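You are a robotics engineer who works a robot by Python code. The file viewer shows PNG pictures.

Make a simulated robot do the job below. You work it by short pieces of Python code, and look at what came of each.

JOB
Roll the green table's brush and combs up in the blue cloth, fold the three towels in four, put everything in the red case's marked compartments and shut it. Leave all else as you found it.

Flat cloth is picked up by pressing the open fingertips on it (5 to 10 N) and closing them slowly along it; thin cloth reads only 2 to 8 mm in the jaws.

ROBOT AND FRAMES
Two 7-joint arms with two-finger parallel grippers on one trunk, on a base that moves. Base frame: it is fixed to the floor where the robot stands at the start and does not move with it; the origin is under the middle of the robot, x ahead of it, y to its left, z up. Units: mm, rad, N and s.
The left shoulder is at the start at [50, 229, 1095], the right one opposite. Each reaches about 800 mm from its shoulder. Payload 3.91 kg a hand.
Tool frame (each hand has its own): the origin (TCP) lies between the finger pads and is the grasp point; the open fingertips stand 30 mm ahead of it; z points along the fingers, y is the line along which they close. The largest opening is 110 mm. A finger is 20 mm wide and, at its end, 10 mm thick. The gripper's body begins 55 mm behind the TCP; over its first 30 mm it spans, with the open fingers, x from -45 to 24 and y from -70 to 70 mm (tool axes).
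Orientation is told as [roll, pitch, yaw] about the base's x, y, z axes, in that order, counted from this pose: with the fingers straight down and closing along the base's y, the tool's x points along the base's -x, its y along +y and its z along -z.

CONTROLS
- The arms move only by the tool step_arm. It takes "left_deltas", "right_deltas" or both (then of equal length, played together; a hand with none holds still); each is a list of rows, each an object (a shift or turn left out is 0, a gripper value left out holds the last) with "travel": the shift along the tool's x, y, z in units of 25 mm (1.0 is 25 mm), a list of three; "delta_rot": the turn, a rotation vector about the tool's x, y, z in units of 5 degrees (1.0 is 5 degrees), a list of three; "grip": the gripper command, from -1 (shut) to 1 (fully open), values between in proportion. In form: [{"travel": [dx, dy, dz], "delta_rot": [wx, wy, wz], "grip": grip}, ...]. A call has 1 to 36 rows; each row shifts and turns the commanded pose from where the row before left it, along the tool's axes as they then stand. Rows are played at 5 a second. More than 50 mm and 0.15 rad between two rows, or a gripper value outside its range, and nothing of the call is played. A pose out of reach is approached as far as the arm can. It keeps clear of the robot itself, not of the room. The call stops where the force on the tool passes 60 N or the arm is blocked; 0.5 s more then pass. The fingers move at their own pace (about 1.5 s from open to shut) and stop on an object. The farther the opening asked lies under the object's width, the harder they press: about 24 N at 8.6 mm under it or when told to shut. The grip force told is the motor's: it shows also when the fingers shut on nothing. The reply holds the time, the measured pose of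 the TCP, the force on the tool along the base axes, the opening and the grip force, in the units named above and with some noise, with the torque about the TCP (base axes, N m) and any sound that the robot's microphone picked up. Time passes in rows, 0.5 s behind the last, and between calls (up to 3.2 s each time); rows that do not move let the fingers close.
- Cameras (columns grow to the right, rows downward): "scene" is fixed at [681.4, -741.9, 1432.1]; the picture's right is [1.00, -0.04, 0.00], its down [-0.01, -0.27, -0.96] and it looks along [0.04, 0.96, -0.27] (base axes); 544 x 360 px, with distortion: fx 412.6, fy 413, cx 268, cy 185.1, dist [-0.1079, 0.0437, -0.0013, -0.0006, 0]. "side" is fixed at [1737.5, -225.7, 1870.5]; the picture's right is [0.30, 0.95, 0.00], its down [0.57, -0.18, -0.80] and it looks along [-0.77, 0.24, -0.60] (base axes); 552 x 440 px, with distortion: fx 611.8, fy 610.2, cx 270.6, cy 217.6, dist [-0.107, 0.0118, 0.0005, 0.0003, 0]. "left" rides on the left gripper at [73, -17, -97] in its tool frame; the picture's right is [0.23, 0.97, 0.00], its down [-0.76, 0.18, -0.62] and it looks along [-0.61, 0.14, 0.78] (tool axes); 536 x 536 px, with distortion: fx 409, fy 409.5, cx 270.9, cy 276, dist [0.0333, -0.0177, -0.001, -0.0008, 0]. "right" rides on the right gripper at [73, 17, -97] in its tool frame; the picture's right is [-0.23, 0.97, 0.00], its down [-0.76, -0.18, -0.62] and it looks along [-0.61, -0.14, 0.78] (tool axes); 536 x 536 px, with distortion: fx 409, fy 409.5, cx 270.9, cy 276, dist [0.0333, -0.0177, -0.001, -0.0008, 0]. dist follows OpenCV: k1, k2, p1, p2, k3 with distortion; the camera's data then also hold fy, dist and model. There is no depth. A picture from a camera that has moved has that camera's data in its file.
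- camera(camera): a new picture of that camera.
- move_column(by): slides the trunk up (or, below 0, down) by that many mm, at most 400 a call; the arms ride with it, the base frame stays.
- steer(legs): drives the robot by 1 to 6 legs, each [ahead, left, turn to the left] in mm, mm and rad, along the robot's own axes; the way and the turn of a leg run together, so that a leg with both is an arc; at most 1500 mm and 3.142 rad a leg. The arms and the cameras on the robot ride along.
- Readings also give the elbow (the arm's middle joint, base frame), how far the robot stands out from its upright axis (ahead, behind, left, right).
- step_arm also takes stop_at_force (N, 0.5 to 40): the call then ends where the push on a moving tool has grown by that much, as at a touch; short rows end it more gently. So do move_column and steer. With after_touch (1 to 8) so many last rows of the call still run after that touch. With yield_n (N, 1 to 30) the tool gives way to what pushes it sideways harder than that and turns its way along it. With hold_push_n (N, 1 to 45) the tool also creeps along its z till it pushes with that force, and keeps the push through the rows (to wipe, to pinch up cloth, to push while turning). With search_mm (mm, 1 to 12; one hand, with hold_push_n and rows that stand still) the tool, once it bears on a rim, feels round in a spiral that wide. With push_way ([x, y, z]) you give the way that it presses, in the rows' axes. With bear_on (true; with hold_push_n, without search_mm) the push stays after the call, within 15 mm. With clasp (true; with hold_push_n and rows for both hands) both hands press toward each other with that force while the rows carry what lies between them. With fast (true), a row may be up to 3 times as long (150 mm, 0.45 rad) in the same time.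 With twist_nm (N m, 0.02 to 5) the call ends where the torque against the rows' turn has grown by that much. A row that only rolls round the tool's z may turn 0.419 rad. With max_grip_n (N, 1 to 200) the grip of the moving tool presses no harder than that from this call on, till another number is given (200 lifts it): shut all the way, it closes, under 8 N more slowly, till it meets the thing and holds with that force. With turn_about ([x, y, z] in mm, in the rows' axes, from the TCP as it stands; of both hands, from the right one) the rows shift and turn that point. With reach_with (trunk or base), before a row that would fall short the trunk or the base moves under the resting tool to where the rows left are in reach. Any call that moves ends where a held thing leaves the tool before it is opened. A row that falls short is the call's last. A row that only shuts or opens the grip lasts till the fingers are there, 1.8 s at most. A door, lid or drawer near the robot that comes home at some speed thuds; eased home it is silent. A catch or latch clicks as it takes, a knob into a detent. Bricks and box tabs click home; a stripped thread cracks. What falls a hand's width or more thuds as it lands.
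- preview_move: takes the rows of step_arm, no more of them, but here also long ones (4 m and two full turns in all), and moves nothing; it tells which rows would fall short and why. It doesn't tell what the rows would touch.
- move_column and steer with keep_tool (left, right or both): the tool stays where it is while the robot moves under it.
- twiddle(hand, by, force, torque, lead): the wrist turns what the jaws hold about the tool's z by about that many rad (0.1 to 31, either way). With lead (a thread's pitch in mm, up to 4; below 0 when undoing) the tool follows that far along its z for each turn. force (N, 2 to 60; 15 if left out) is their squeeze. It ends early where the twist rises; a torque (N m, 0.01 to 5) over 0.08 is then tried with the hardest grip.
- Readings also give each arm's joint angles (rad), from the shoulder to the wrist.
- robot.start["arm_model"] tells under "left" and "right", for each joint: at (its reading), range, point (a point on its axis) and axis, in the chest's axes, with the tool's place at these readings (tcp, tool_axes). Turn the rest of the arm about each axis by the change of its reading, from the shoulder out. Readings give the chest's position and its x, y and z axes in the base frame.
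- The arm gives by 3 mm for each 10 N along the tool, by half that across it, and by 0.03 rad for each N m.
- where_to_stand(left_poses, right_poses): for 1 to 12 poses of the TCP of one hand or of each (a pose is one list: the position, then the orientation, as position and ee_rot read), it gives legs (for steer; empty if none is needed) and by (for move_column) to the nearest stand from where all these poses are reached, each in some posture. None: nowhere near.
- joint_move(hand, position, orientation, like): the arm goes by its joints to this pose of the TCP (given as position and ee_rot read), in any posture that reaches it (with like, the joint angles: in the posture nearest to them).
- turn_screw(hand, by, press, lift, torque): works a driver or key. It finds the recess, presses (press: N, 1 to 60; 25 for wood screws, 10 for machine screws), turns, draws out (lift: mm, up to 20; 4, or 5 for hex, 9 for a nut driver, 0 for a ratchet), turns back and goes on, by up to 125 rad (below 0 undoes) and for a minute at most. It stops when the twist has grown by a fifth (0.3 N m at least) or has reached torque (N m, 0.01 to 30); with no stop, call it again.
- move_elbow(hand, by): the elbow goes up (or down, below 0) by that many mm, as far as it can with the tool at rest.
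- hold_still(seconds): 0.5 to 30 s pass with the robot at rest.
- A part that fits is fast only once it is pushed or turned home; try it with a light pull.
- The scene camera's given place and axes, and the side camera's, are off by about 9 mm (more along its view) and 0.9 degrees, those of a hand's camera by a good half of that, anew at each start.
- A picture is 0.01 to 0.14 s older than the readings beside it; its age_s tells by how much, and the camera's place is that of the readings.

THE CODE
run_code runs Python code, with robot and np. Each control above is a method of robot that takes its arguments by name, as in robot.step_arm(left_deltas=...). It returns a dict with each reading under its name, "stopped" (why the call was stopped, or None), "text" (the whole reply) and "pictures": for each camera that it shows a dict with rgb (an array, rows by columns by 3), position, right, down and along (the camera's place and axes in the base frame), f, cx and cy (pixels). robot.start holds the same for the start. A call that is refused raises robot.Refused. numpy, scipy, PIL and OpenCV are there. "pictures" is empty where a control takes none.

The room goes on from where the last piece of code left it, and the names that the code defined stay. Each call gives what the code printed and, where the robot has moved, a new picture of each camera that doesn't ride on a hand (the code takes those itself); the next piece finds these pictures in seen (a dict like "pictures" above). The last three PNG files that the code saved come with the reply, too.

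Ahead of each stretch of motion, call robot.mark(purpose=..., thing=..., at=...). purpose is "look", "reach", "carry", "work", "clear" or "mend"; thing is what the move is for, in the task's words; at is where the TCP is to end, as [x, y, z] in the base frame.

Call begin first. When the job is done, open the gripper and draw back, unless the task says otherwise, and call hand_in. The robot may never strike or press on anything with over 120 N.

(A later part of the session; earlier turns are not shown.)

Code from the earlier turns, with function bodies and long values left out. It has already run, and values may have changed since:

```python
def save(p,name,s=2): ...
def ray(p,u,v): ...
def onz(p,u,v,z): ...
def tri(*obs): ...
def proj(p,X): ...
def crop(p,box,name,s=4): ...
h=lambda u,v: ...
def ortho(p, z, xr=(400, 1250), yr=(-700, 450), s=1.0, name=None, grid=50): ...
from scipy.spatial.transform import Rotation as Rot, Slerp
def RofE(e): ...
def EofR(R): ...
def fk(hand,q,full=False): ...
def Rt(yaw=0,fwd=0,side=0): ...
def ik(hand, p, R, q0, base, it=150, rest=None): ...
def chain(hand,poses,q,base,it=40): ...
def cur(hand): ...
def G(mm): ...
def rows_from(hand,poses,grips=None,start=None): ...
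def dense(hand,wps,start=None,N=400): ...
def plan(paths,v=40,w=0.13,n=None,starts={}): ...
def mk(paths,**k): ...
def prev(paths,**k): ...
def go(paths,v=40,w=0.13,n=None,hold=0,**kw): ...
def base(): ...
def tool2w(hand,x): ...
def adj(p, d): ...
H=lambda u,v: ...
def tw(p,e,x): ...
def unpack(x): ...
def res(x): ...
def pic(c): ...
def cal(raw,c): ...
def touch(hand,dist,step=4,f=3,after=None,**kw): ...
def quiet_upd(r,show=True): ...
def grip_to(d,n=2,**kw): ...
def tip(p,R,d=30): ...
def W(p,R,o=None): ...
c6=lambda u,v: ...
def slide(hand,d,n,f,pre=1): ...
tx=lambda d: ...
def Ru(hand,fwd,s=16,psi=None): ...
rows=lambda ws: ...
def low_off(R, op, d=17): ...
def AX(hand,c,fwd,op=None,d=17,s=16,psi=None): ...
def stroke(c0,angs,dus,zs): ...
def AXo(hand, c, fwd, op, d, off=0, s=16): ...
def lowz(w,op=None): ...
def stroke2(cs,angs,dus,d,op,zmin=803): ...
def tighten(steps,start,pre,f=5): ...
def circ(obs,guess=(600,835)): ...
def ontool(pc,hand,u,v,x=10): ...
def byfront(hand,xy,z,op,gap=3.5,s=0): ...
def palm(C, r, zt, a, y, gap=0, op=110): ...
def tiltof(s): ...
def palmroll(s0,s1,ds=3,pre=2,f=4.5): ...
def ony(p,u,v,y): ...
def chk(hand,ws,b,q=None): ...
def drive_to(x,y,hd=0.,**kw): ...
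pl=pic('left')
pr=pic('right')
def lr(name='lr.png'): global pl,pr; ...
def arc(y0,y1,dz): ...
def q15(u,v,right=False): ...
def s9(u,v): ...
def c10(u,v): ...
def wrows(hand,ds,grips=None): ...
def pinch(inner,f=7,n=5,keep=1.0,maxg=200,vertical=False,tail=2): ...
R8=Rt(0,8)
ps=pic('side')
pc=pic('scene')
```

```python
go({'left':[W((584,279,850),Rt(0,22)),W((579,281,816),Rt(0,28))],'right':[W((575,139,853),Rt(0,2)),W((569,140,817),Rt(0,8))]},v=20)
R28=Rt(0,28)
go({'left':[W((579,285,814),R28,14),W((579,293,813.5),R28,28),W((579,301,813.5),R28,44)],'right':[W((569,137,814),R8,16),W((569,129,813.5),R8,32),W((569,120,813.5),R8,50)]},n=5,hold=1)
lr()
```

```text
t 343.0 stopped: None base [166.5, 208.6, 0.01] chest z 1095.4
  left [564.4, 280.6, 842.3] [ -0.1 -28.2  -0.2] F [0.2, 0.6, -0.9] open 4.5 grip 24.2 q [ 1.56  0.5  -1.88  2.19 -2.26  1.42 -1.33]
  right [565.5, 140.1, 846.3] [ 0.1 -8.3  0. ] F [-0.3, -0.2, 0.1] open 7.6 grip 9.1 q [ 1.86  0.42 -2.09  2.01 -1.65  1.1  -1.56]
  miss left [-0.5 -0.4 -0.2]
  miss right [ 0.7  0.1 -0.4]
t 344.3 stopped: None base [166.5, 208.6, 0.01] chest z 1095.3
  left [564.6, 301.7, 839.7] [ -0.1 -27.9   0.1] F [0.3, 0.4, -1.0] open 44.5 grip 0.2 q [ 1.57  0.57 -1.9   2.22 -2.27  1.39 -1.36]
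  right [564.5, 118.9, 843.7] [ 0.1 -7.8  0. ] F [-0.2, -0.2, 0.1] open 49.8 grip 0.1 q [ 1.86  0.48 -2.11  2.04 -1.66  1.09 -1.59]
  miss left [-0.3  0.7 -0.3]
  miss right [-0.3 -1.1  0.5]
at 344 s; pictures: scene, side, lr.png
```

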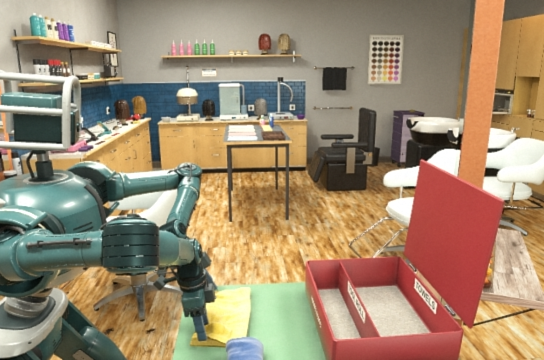

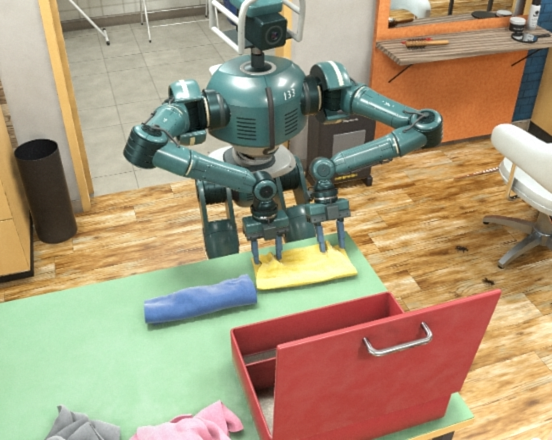

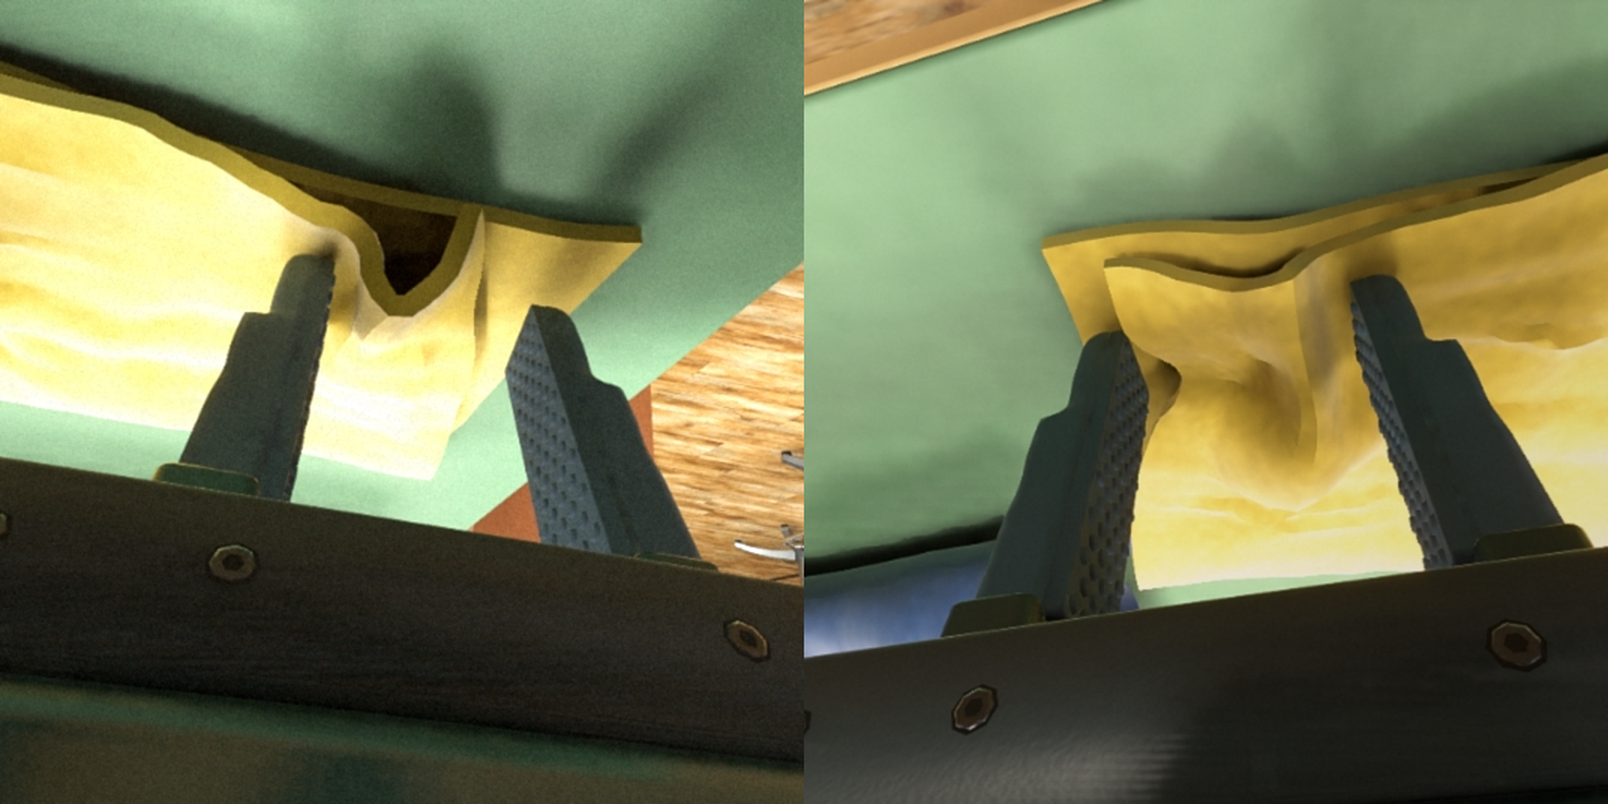

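```python
robot.mark(purpose='reach',thing='yellow towel, right end',at=[615,150,930])
pth={'left':[W((572,301,860),Rt(0,22),44),W((590,260,900),Rt(45,8),60),W((612,190,905),Rt(90,0),64)],
     'right':[W((566,117,862),R8,50),W((565,10,925),Rt(0,5),50),W((565,-130,950),Rt(0,5),50)]}
prev(pth)
go(pth,hold=1)
lr();ps=pic('side');pc=pic('scene');crop(pc,(170,270,260,360),'c.png',10);crop(ps,(235,220,365,300),'s.png',9)
```

```text
15 rows: every row is in reach
t 347.7 stopped: None base [166.5, 208.6, 0.01] chest z 1095.5
  left [613.2, 189.0, 935.1] [ 0.1 -0.3 90.2] F [-0.1, -0.4, -0.7] open 64.4 grip 0.0 q [ 1.65  0.18 -1.57  1.52 -1.5   1.59 -0.24]
  right [562.5, -129.5, 980.4] [-0.1 -4.9  0.1] F [0.0, -0.4, 0.0] open 49.8 grip 0.0 q [ 2.23  1.29 -2.07  2.04 -1.41  1.56 -2.42]
  miss left [ 1.2 -1.   0.1]
  miss right [0.1 0.5 0.5]
at 348 s; pictures: scene, side, lr.png, c.png, s.png
```

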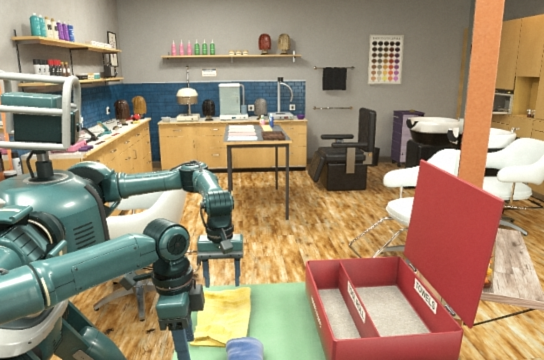

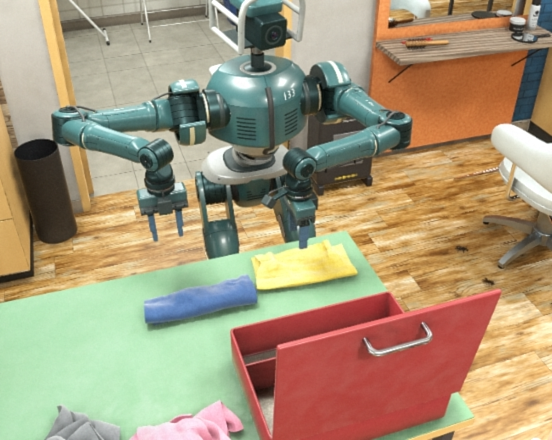

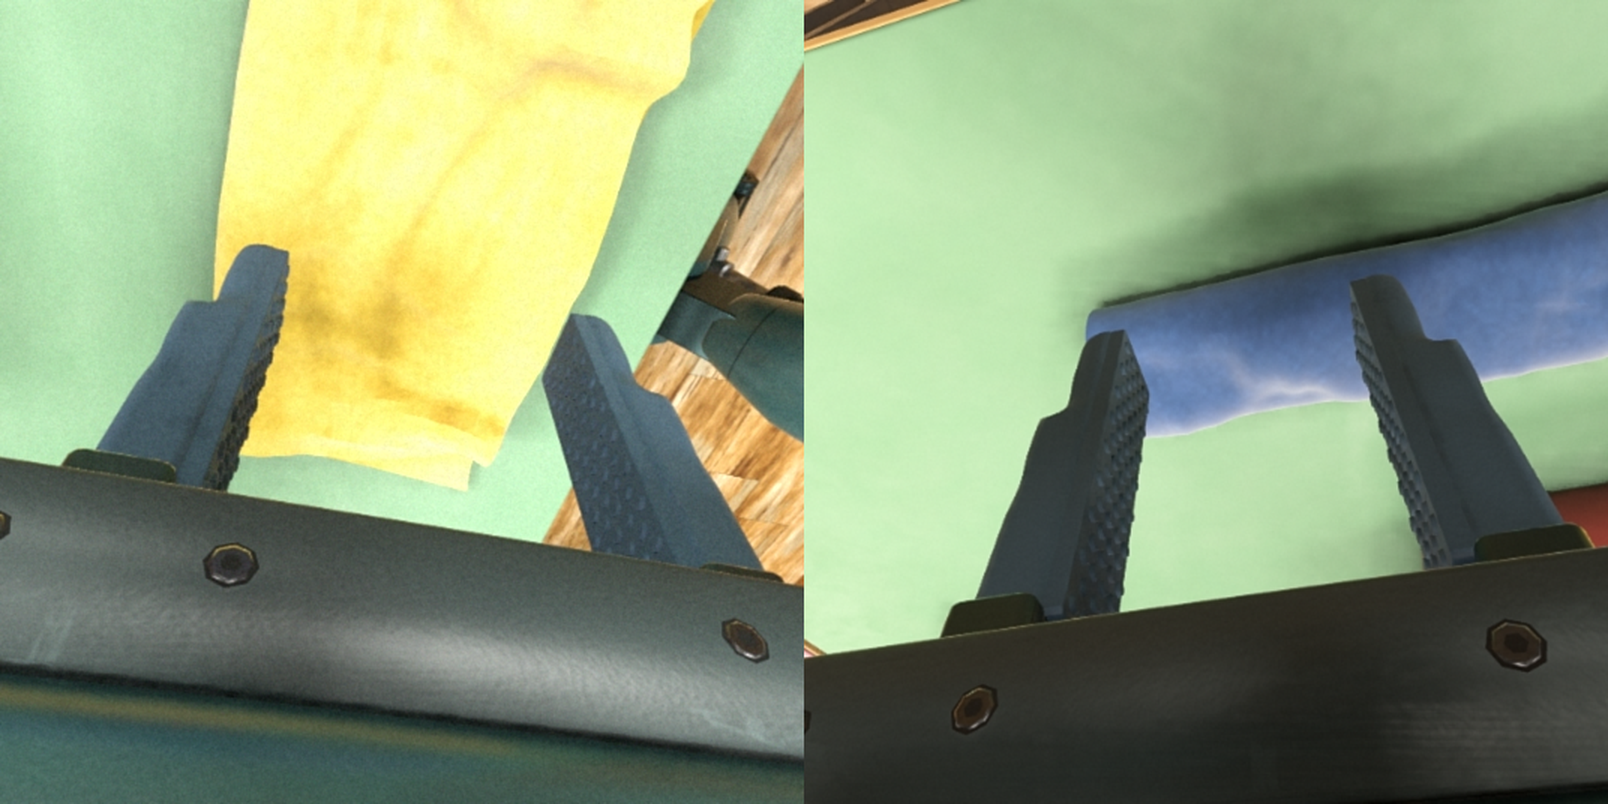

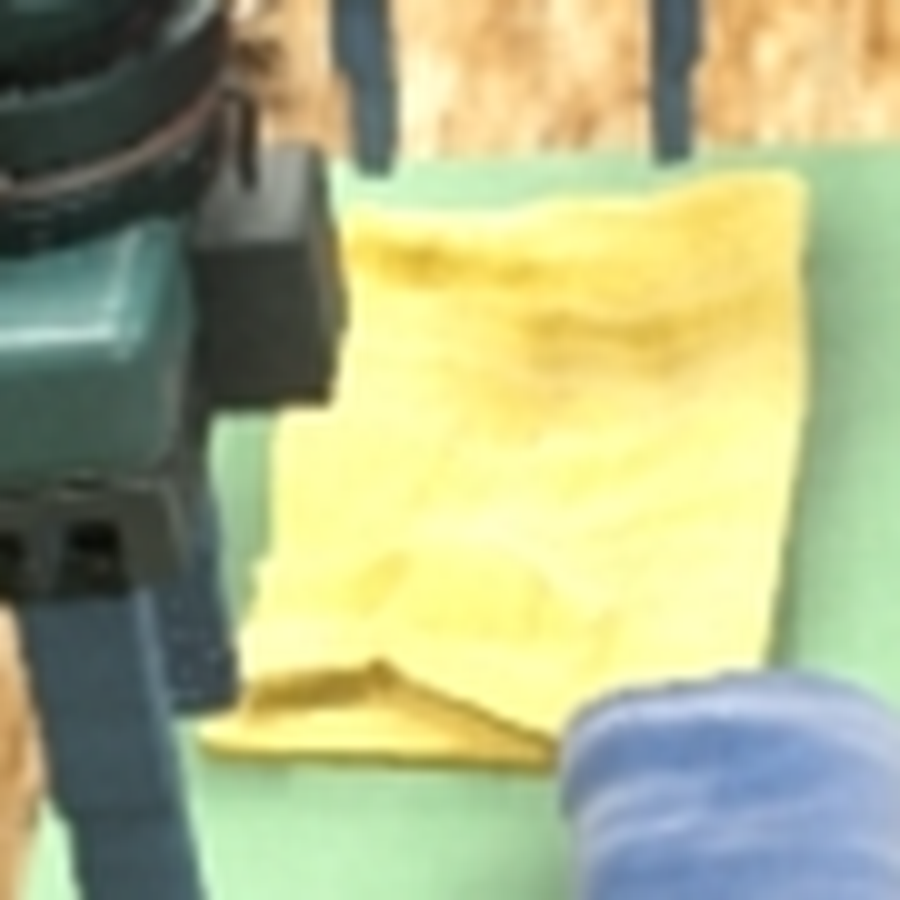

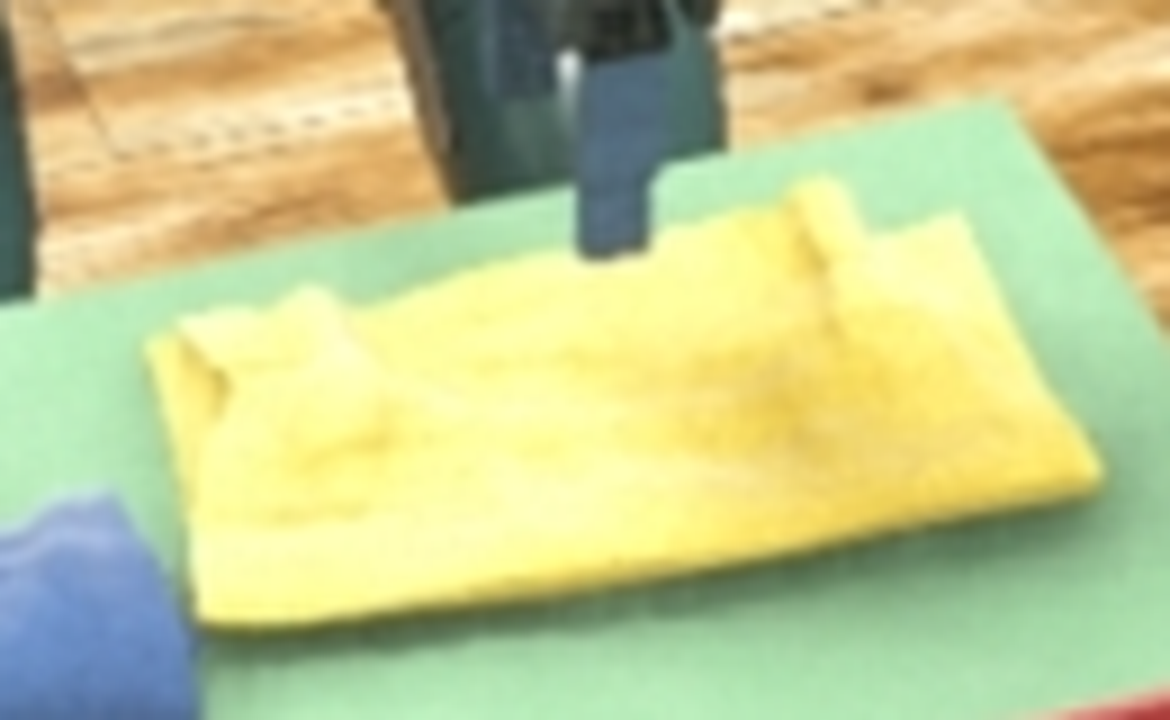

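```python
ortho(ps,807,(500,740),(30,400),3,'o2.png')
ortho(pl,806,(500,740),(30,400),3,'o1.png')
for nm,(u,v),z in [('lowNR',(145,347),803),('topNR',(178,323),809),('bump',(228,385),818),('foldR',(200,622),803),('foldL',(1105,478),806),('lowNL',(965,213),803)]: print(nm,onz(ps,*s9(u,v),z).round())
print(tri((ps,*s9(228,380)),(pc,*c10(380,665))))
```

```text
lowNR [540.  81. 803.]
topNR [539.  92. 809.]
bump [580.  95. 818.]
foldR [657.  64. 803.]
foldL [681. 327. 806.]
lowNL [555. 336. 803.]
(array([579. ,  94.8, 816.7]), [2.0, 2.0])
at 348 s; pictures: o2.png, o1.png
```

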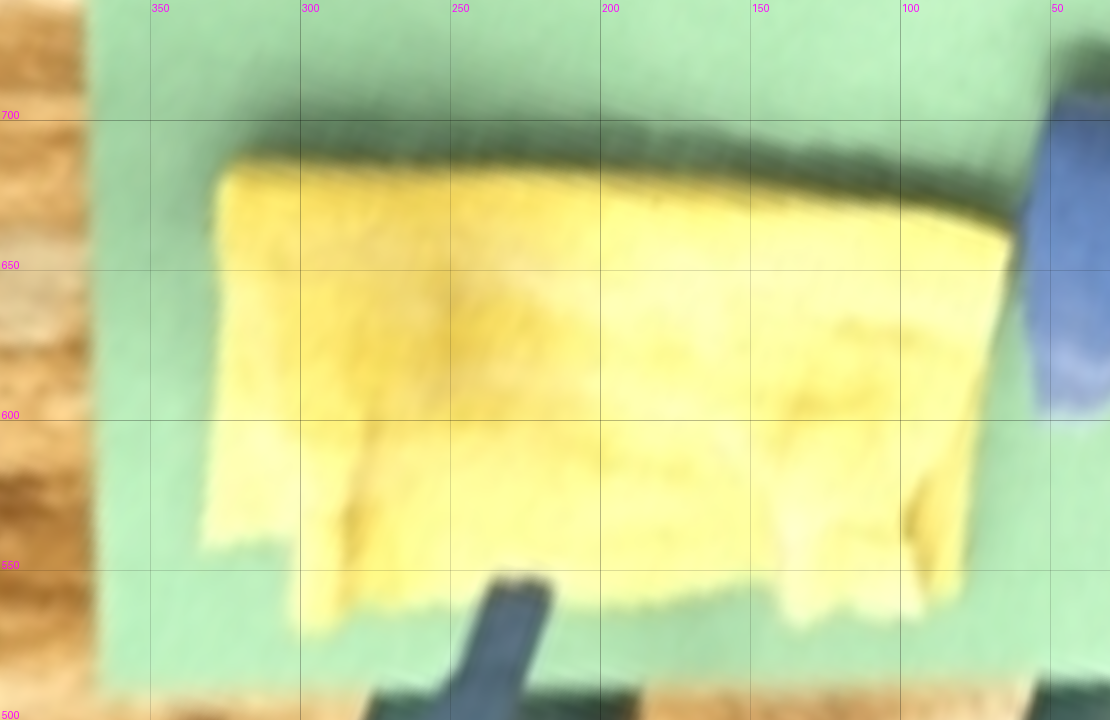

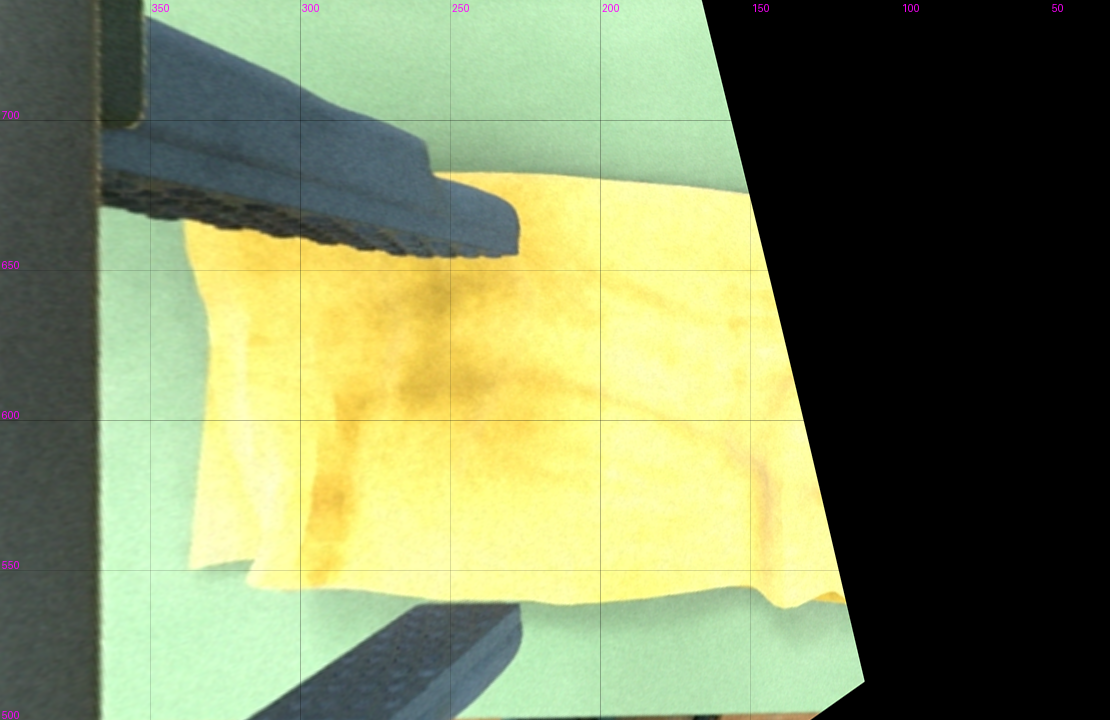

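```python
robot.mark(purpose='reach',thing='yellow towel, right end',at=[603,97,838])
Ry=Rt(85,0,0)
go({'left':[W((605,110,860),Ry,58),W((603,97,814),Ry,58)]},hold=1)
lr('lr0.png')
pinch({'left':None},f=7,n=9)
lr();ps=pic('side');crop(ps,(235,220,365,300),'s.png',9)
```

```text
t 349.2 stopped: None base [166.5, 208.6, 0.01] chest z 1095.5
  left [602.9, 97.4, 843.8] [-0.2  0.1 85.2] F [0.0, -0.2, -0.4] open 57.4 grip 0.0 q [ 1.5  -0.12 -1.68  1.25 -1.61  1.45 -0.29]
  right [562.8, -129.0, 980.5] [-0.2 -4.9  0.1] F [-0.1, -0.2, 0.0] open 49.8 grip 0.0 q [ 2.23  1.29 -2.07  2.04 -1.41  1.56 -2.42]
  miss left [-0.1  0.4 -0.2]
t 353.9 stopped: None base [166.5, 208.6, 0.01] chest z 1095.5
  left [603.9, 96.7, 835.7] [-0.2  0.  85.3] F [0.7, 0.2, 6.0] open 9.0 grip 22.3 q [ 1.48 -0.12 -1.69  1.23 -1.62  1.44 -0.3 ]
  right [562.5, -128.7, 980.9] [-0.2 -4.9  0.1] F [-0.2, -0.2, 0.0] open 49.8 grip 0.1 q [ 2.23  1.29 -2.07  2.04 -1.41  1.56 -2.42]
  extra {'left_mean force': [0.26, -0.01, 5.88], 'right_mean force': [-0.16, -0.26, -0.03]}
at 356 s; pictures: scene, side, lr0.png, lr.png, s.png
```

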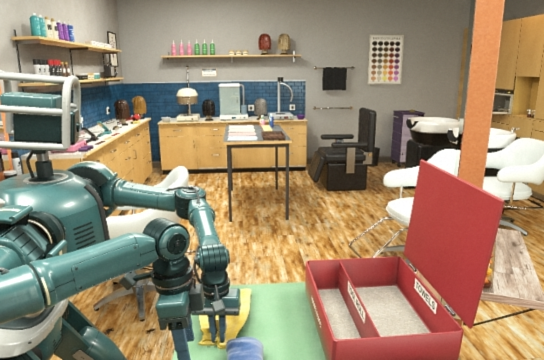

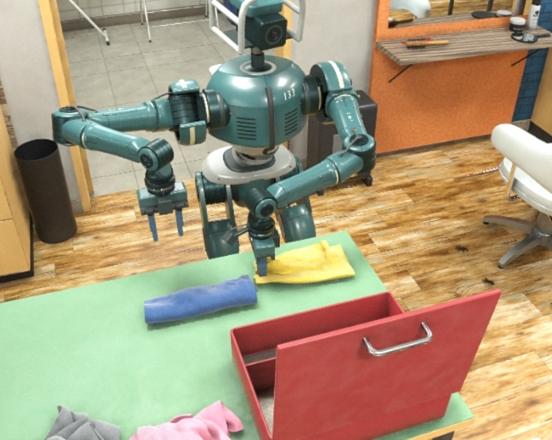

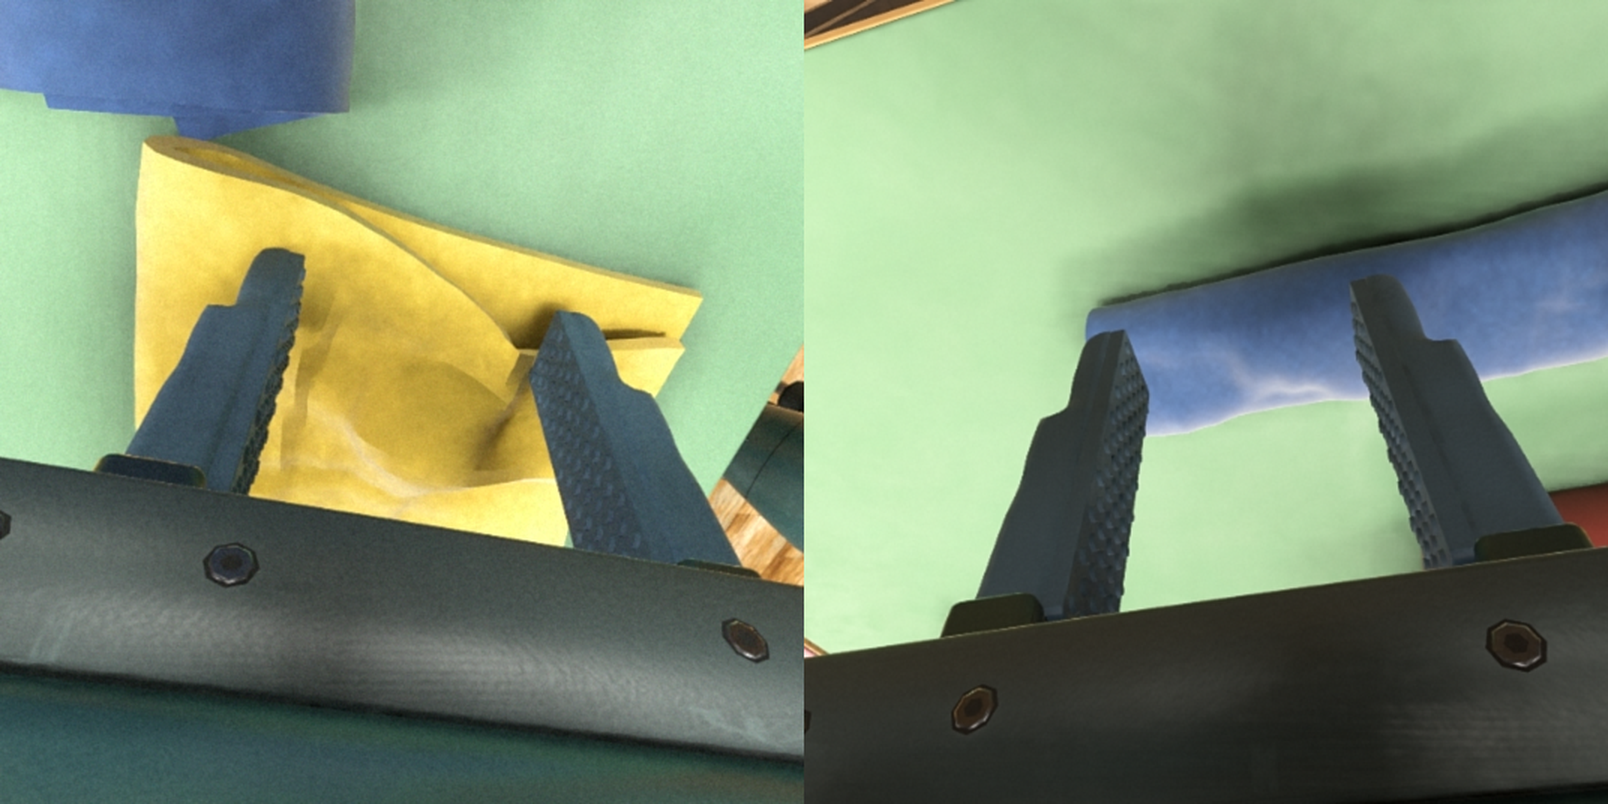

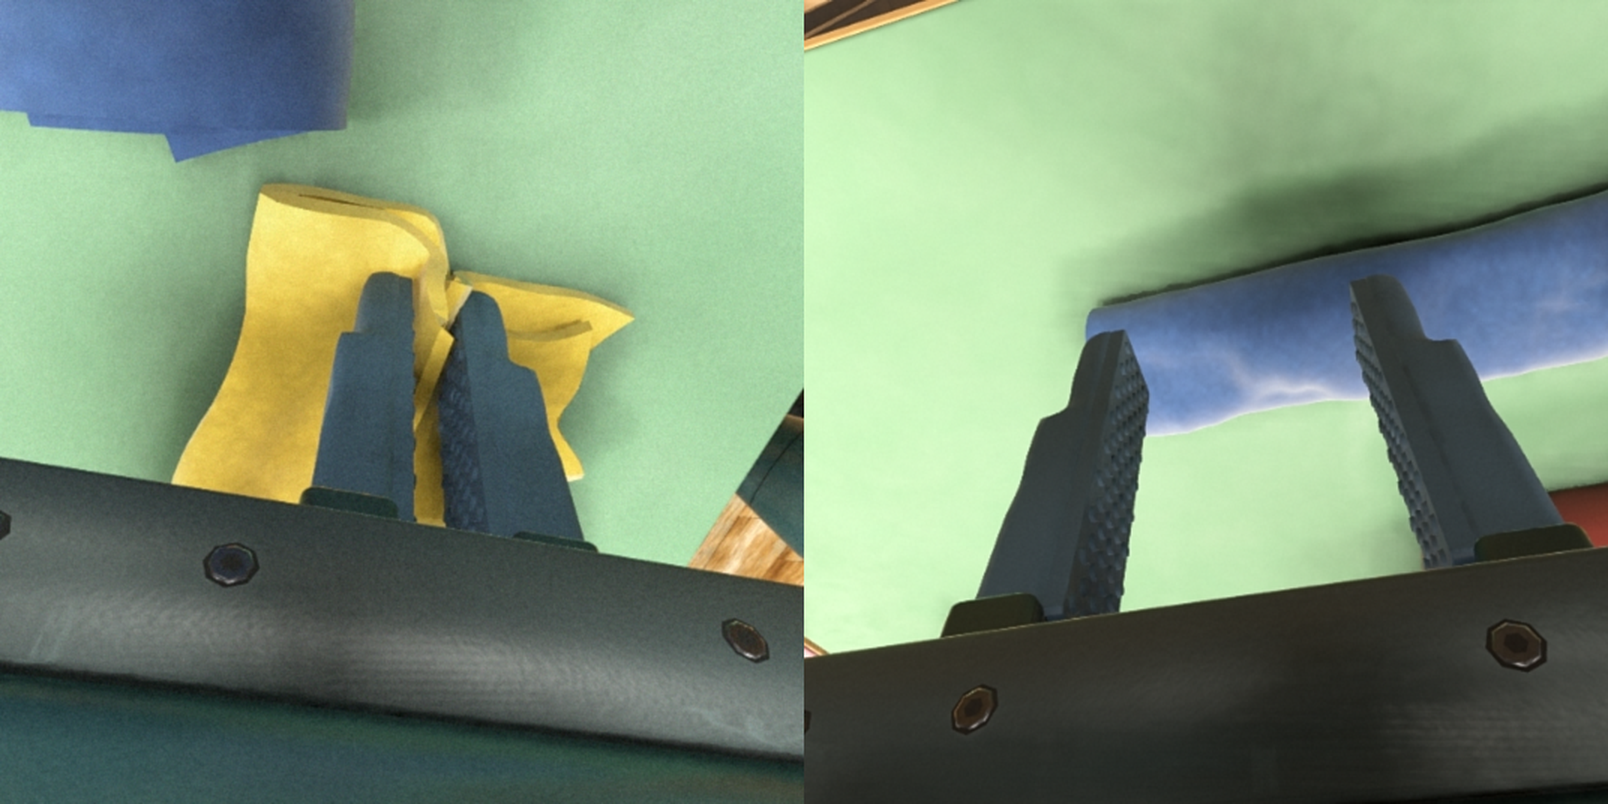

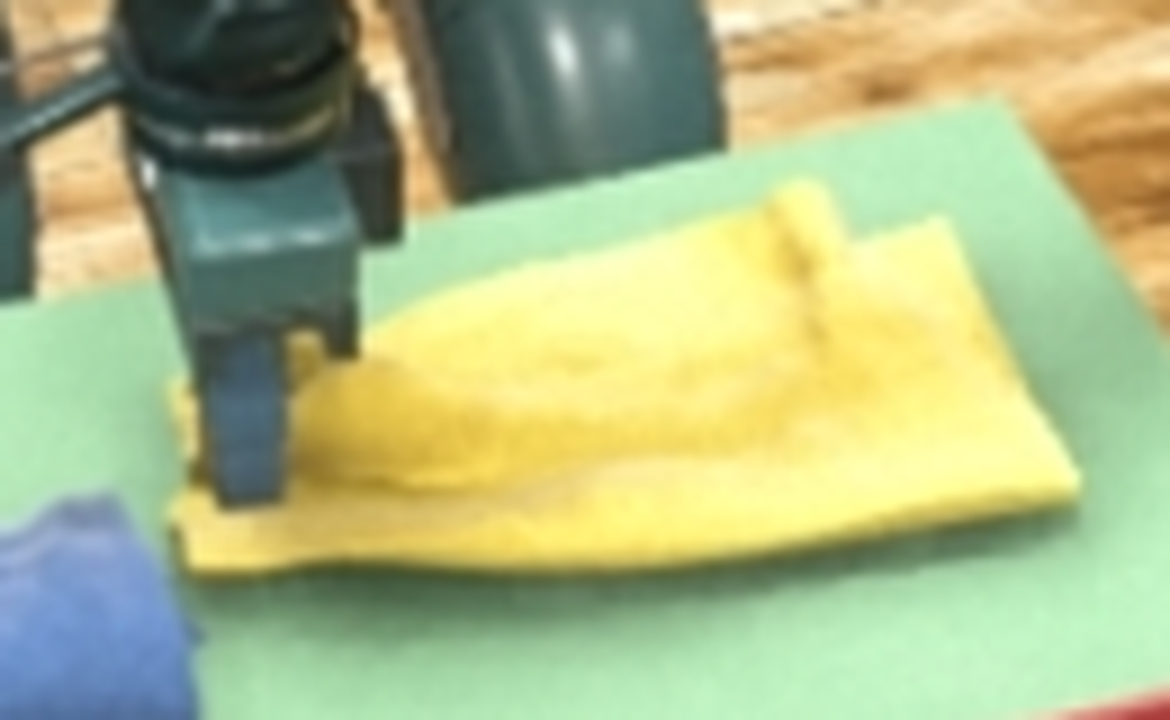

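```python
robot.mark(purpose='work',thing='yellow towel, second fold',at=[613,300,870])
def Rs_(yaw,lean): return Rot.from_euler('z',yaw-90,degrees=True).as_matrix()@Rt(90,0,-lean)
pth={'left':[W((604,108,842),Rs_(85,18)),W((607,145,884),Rs_(86,42)),W((610,198,898),Rs_(87,64)),W((612,248,884),Rs_(87,78))]}
prev(pth,v=28)
go(pth,v=28,hold=1)
lr();ps=pic('side');pc=pic('scene');crop(pc,(170,255,275,360),'c.png',9);crop(ps,(255,200,385,300),'s.png',9)
```

```text
12 rows: every row is in reach
t 359.3 stopped: None base [166.5, 208.6, 0.01] chest z 1095.5
  left [614.1, 278.0, 887.0] [-0.6 78.  86.2] F [2.0, -1.9, -2.8] open 8.7 grip 21.5 q [ 0.74  0.76 -0.94  1.65 -0.84  0.96 -1.39]
  right [562.8, -128.9, 980.7] [-0.2 -4.9  0.1] F [-0.1, -0.3, -0.1] open 49.8 grip 0.1 q [ 2.23  1.29 -2.07  2.04 -1.41  1.56 -2.42]
  miss left [ 0.6  0.7 -3.2]
at 359 s; pictures: scene, side, lr.png, c.png, s.png
```

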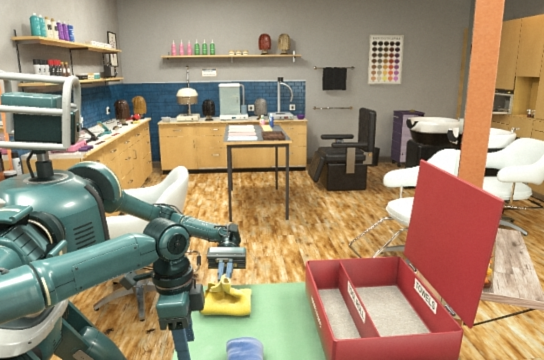

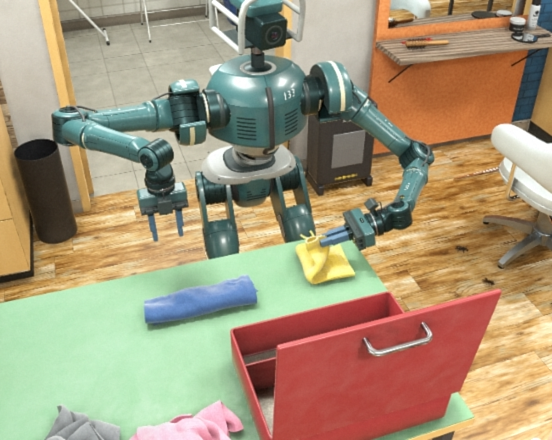

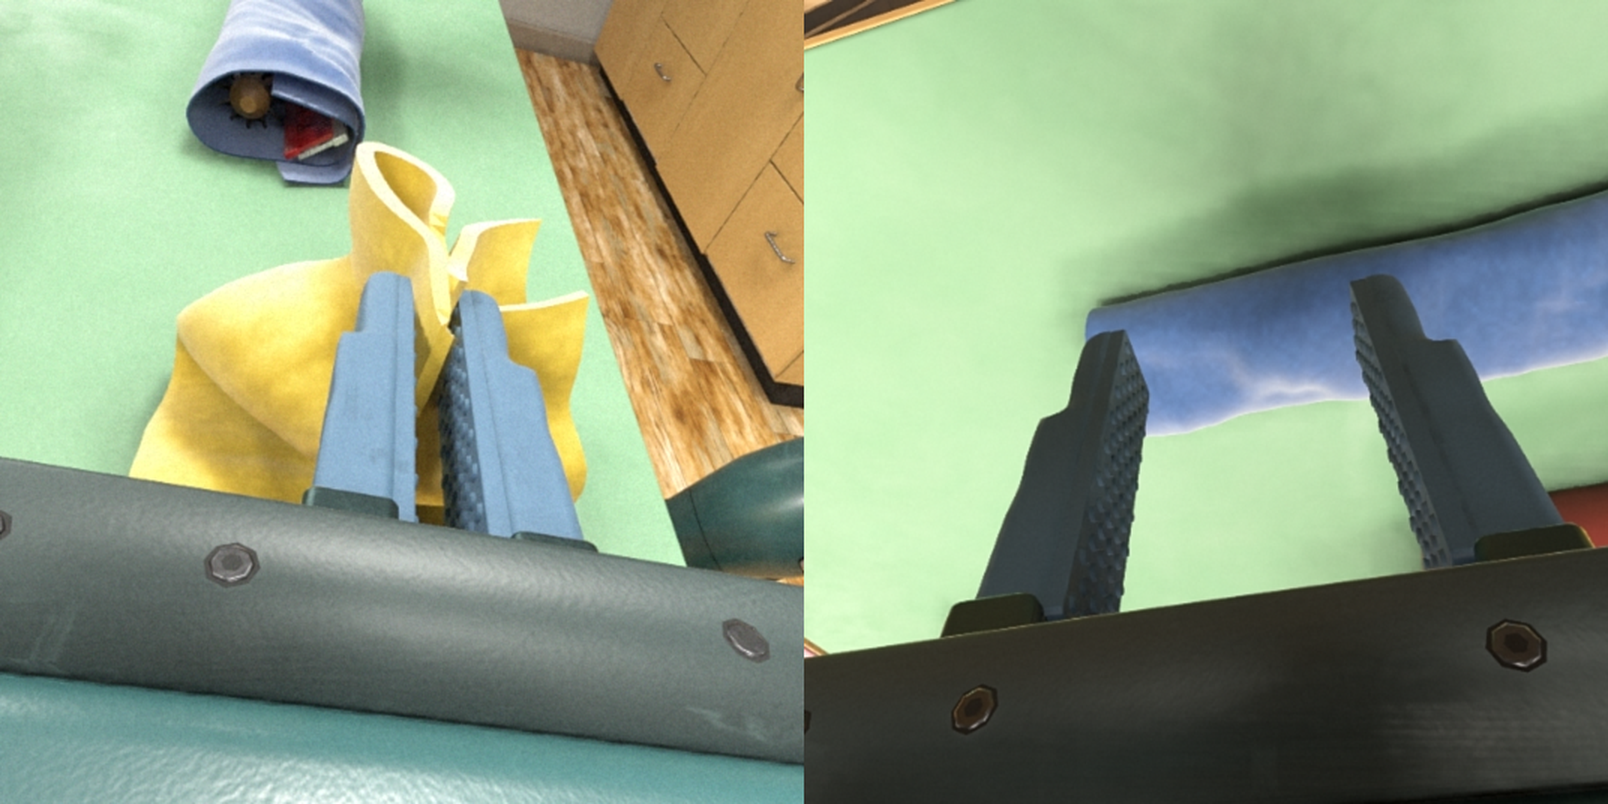

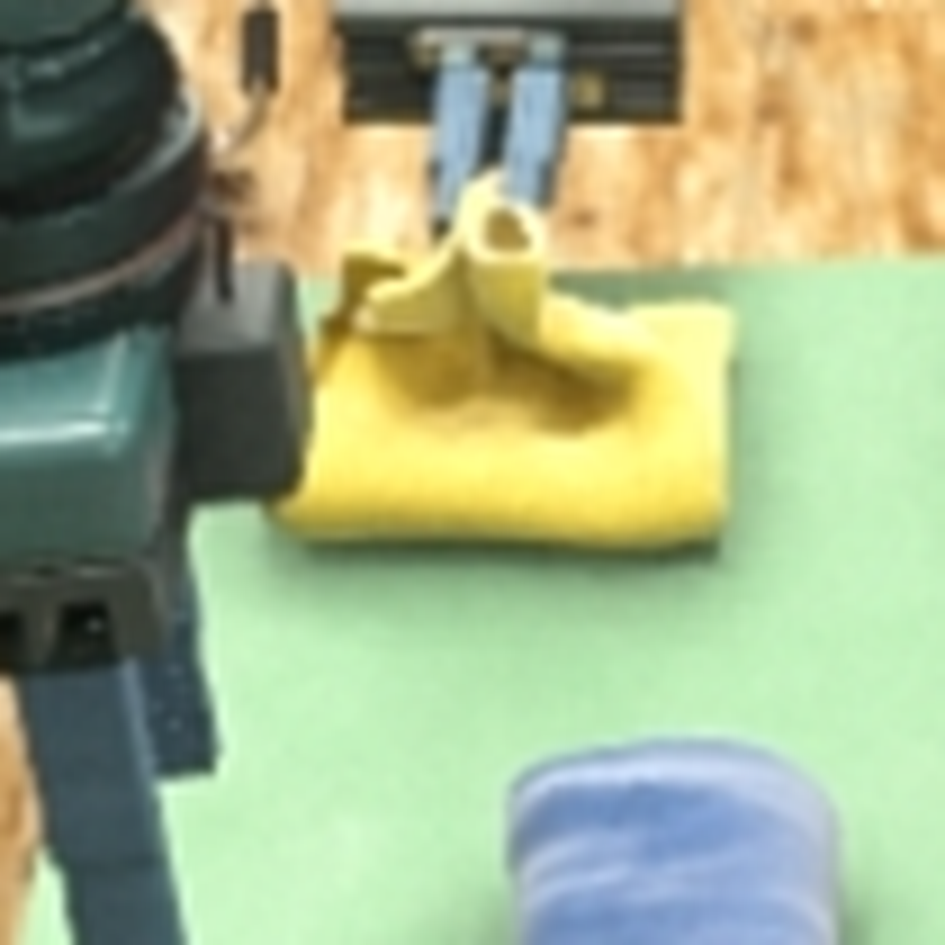

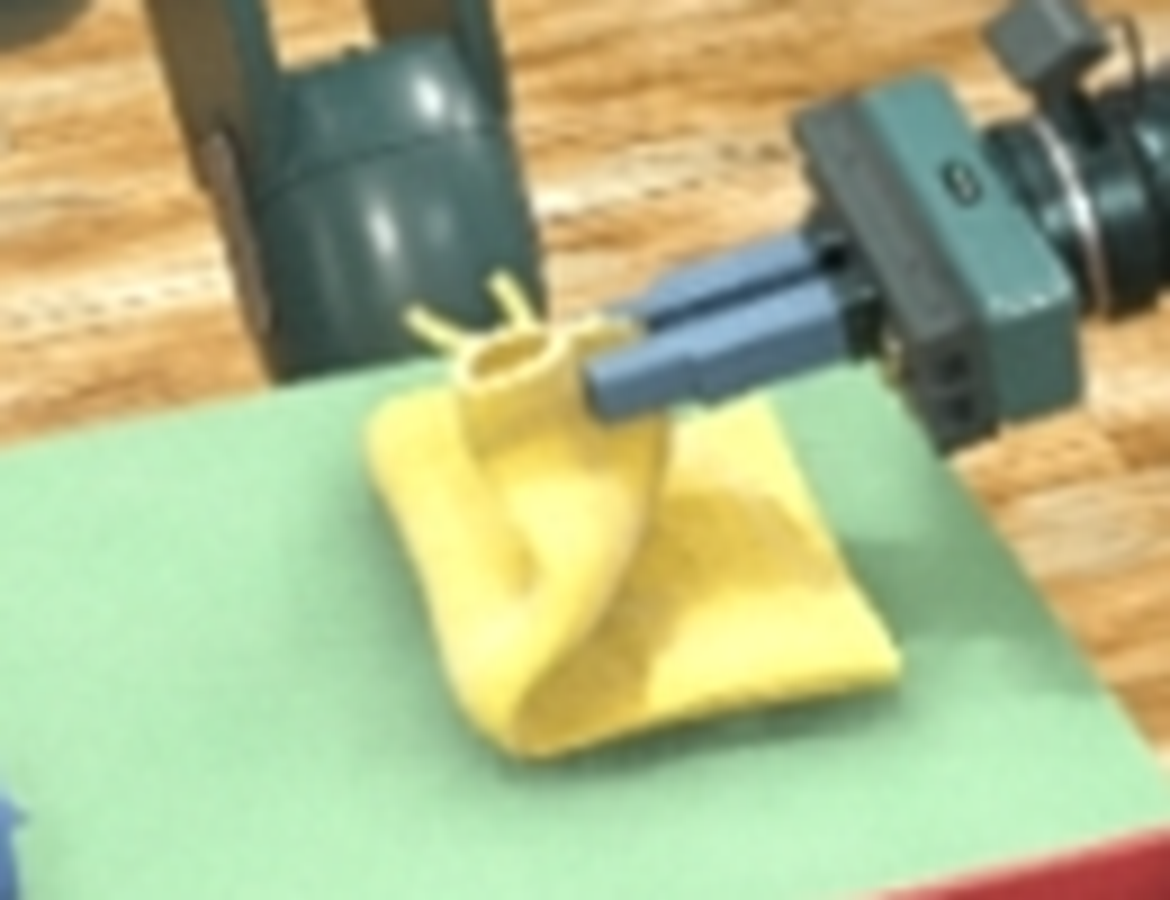

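```python
def sx(u,v,x0=255,y0=200,s=9): return (x0+u/s-.45,y0+v/s-.45)
print('fold corner far',onz(ps,*sx(525,755),803).round(),'end far',onz(ps,*sx(900,675),806).round(),'end near',onz(ps,*sx(770,402),803).round())
print('fold near',tri((ps,*sx(368,440)),(pc,*sx(275,515,170,255))))
print('fold far',tri((ps,*sx(515,735)),(pc,*sx(722,530,170,255))))
print('loop top', tri((ps,*sx(458,375)),(pc,*sx(540,245,170,255)),(pl,*q15(362,145))))
print(tip(cur('left')[0],cur('left')[1],-30)[0])
```

```text
fold corner far [682. 205. 803.] end far [686. 318. 806.] end near [557. 330. 803.]
fold near (array([550.9, 202.8, 814.2]), [0.7, 0.7])
fold far (array([681.6, 201. , 808.1]), [2.8, 2.8])
loop top (array([630.7, 203.4, 899.2]), [3.8, 2.3, 3.5])
[612.44092985 248.70467403 880.75249148]
at 359 s; pictures: none, as the robot has not moved
```

```python
robot.mark(purpose='work',thing='yellow towel, lay down and press the fold',at=[616,213,845])
Rr=Rt(-90,0,0)
pth={'left':[W((613,258,875),Rs_(88,80)),W((614,268,866),Rs_(88,82)),W((615,281,852),Rs_(88,84)),W((616,290,842),Rs_(88,85))],
     'right':[W((580,-20,950),Rt(-35,0),76),W((605,130,925),Rt(-75,0),76),W((616,200,875),Rr,76),W((617,210,838),Rr,76)]}
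prev(pth)
go(pth,hold=1)
lr();ps=pic('side');pc=pic('scene');crop(pc,(170,255,275,360),'c.png',9);crop(ps,(255,200,385,300),'s.png',9)
```

```text
15 rows: every row is in reach
t 362.8 stopped: None base [166.5, 208.6, 0.01] chest z 1095.2
  left [616.9, 318.8, 844.1] [ 2.2 84.9 90. ] F [2.2, -2.2, -2.4] open 8.7 grip 21.6 q [ 0.58  0.74 -0.84  1.49 -0.7   1.1  -1.64]
  right [616.9, 210.1, 867.0] [ -0.1  -0.2 -90. ] F [-0.3, -0.2, 0.0] open 75.9 grip 0.1 q [ 1.89  0.13 -2.11  1.56 -1.21  1.12 -0.31]
  miss left [-0.1 -1.1 -0.5]
  miss right [-0.1  0.1 -1. ]
at 363 s; pictures: scene, side, lr.png, c.png, s.png
```

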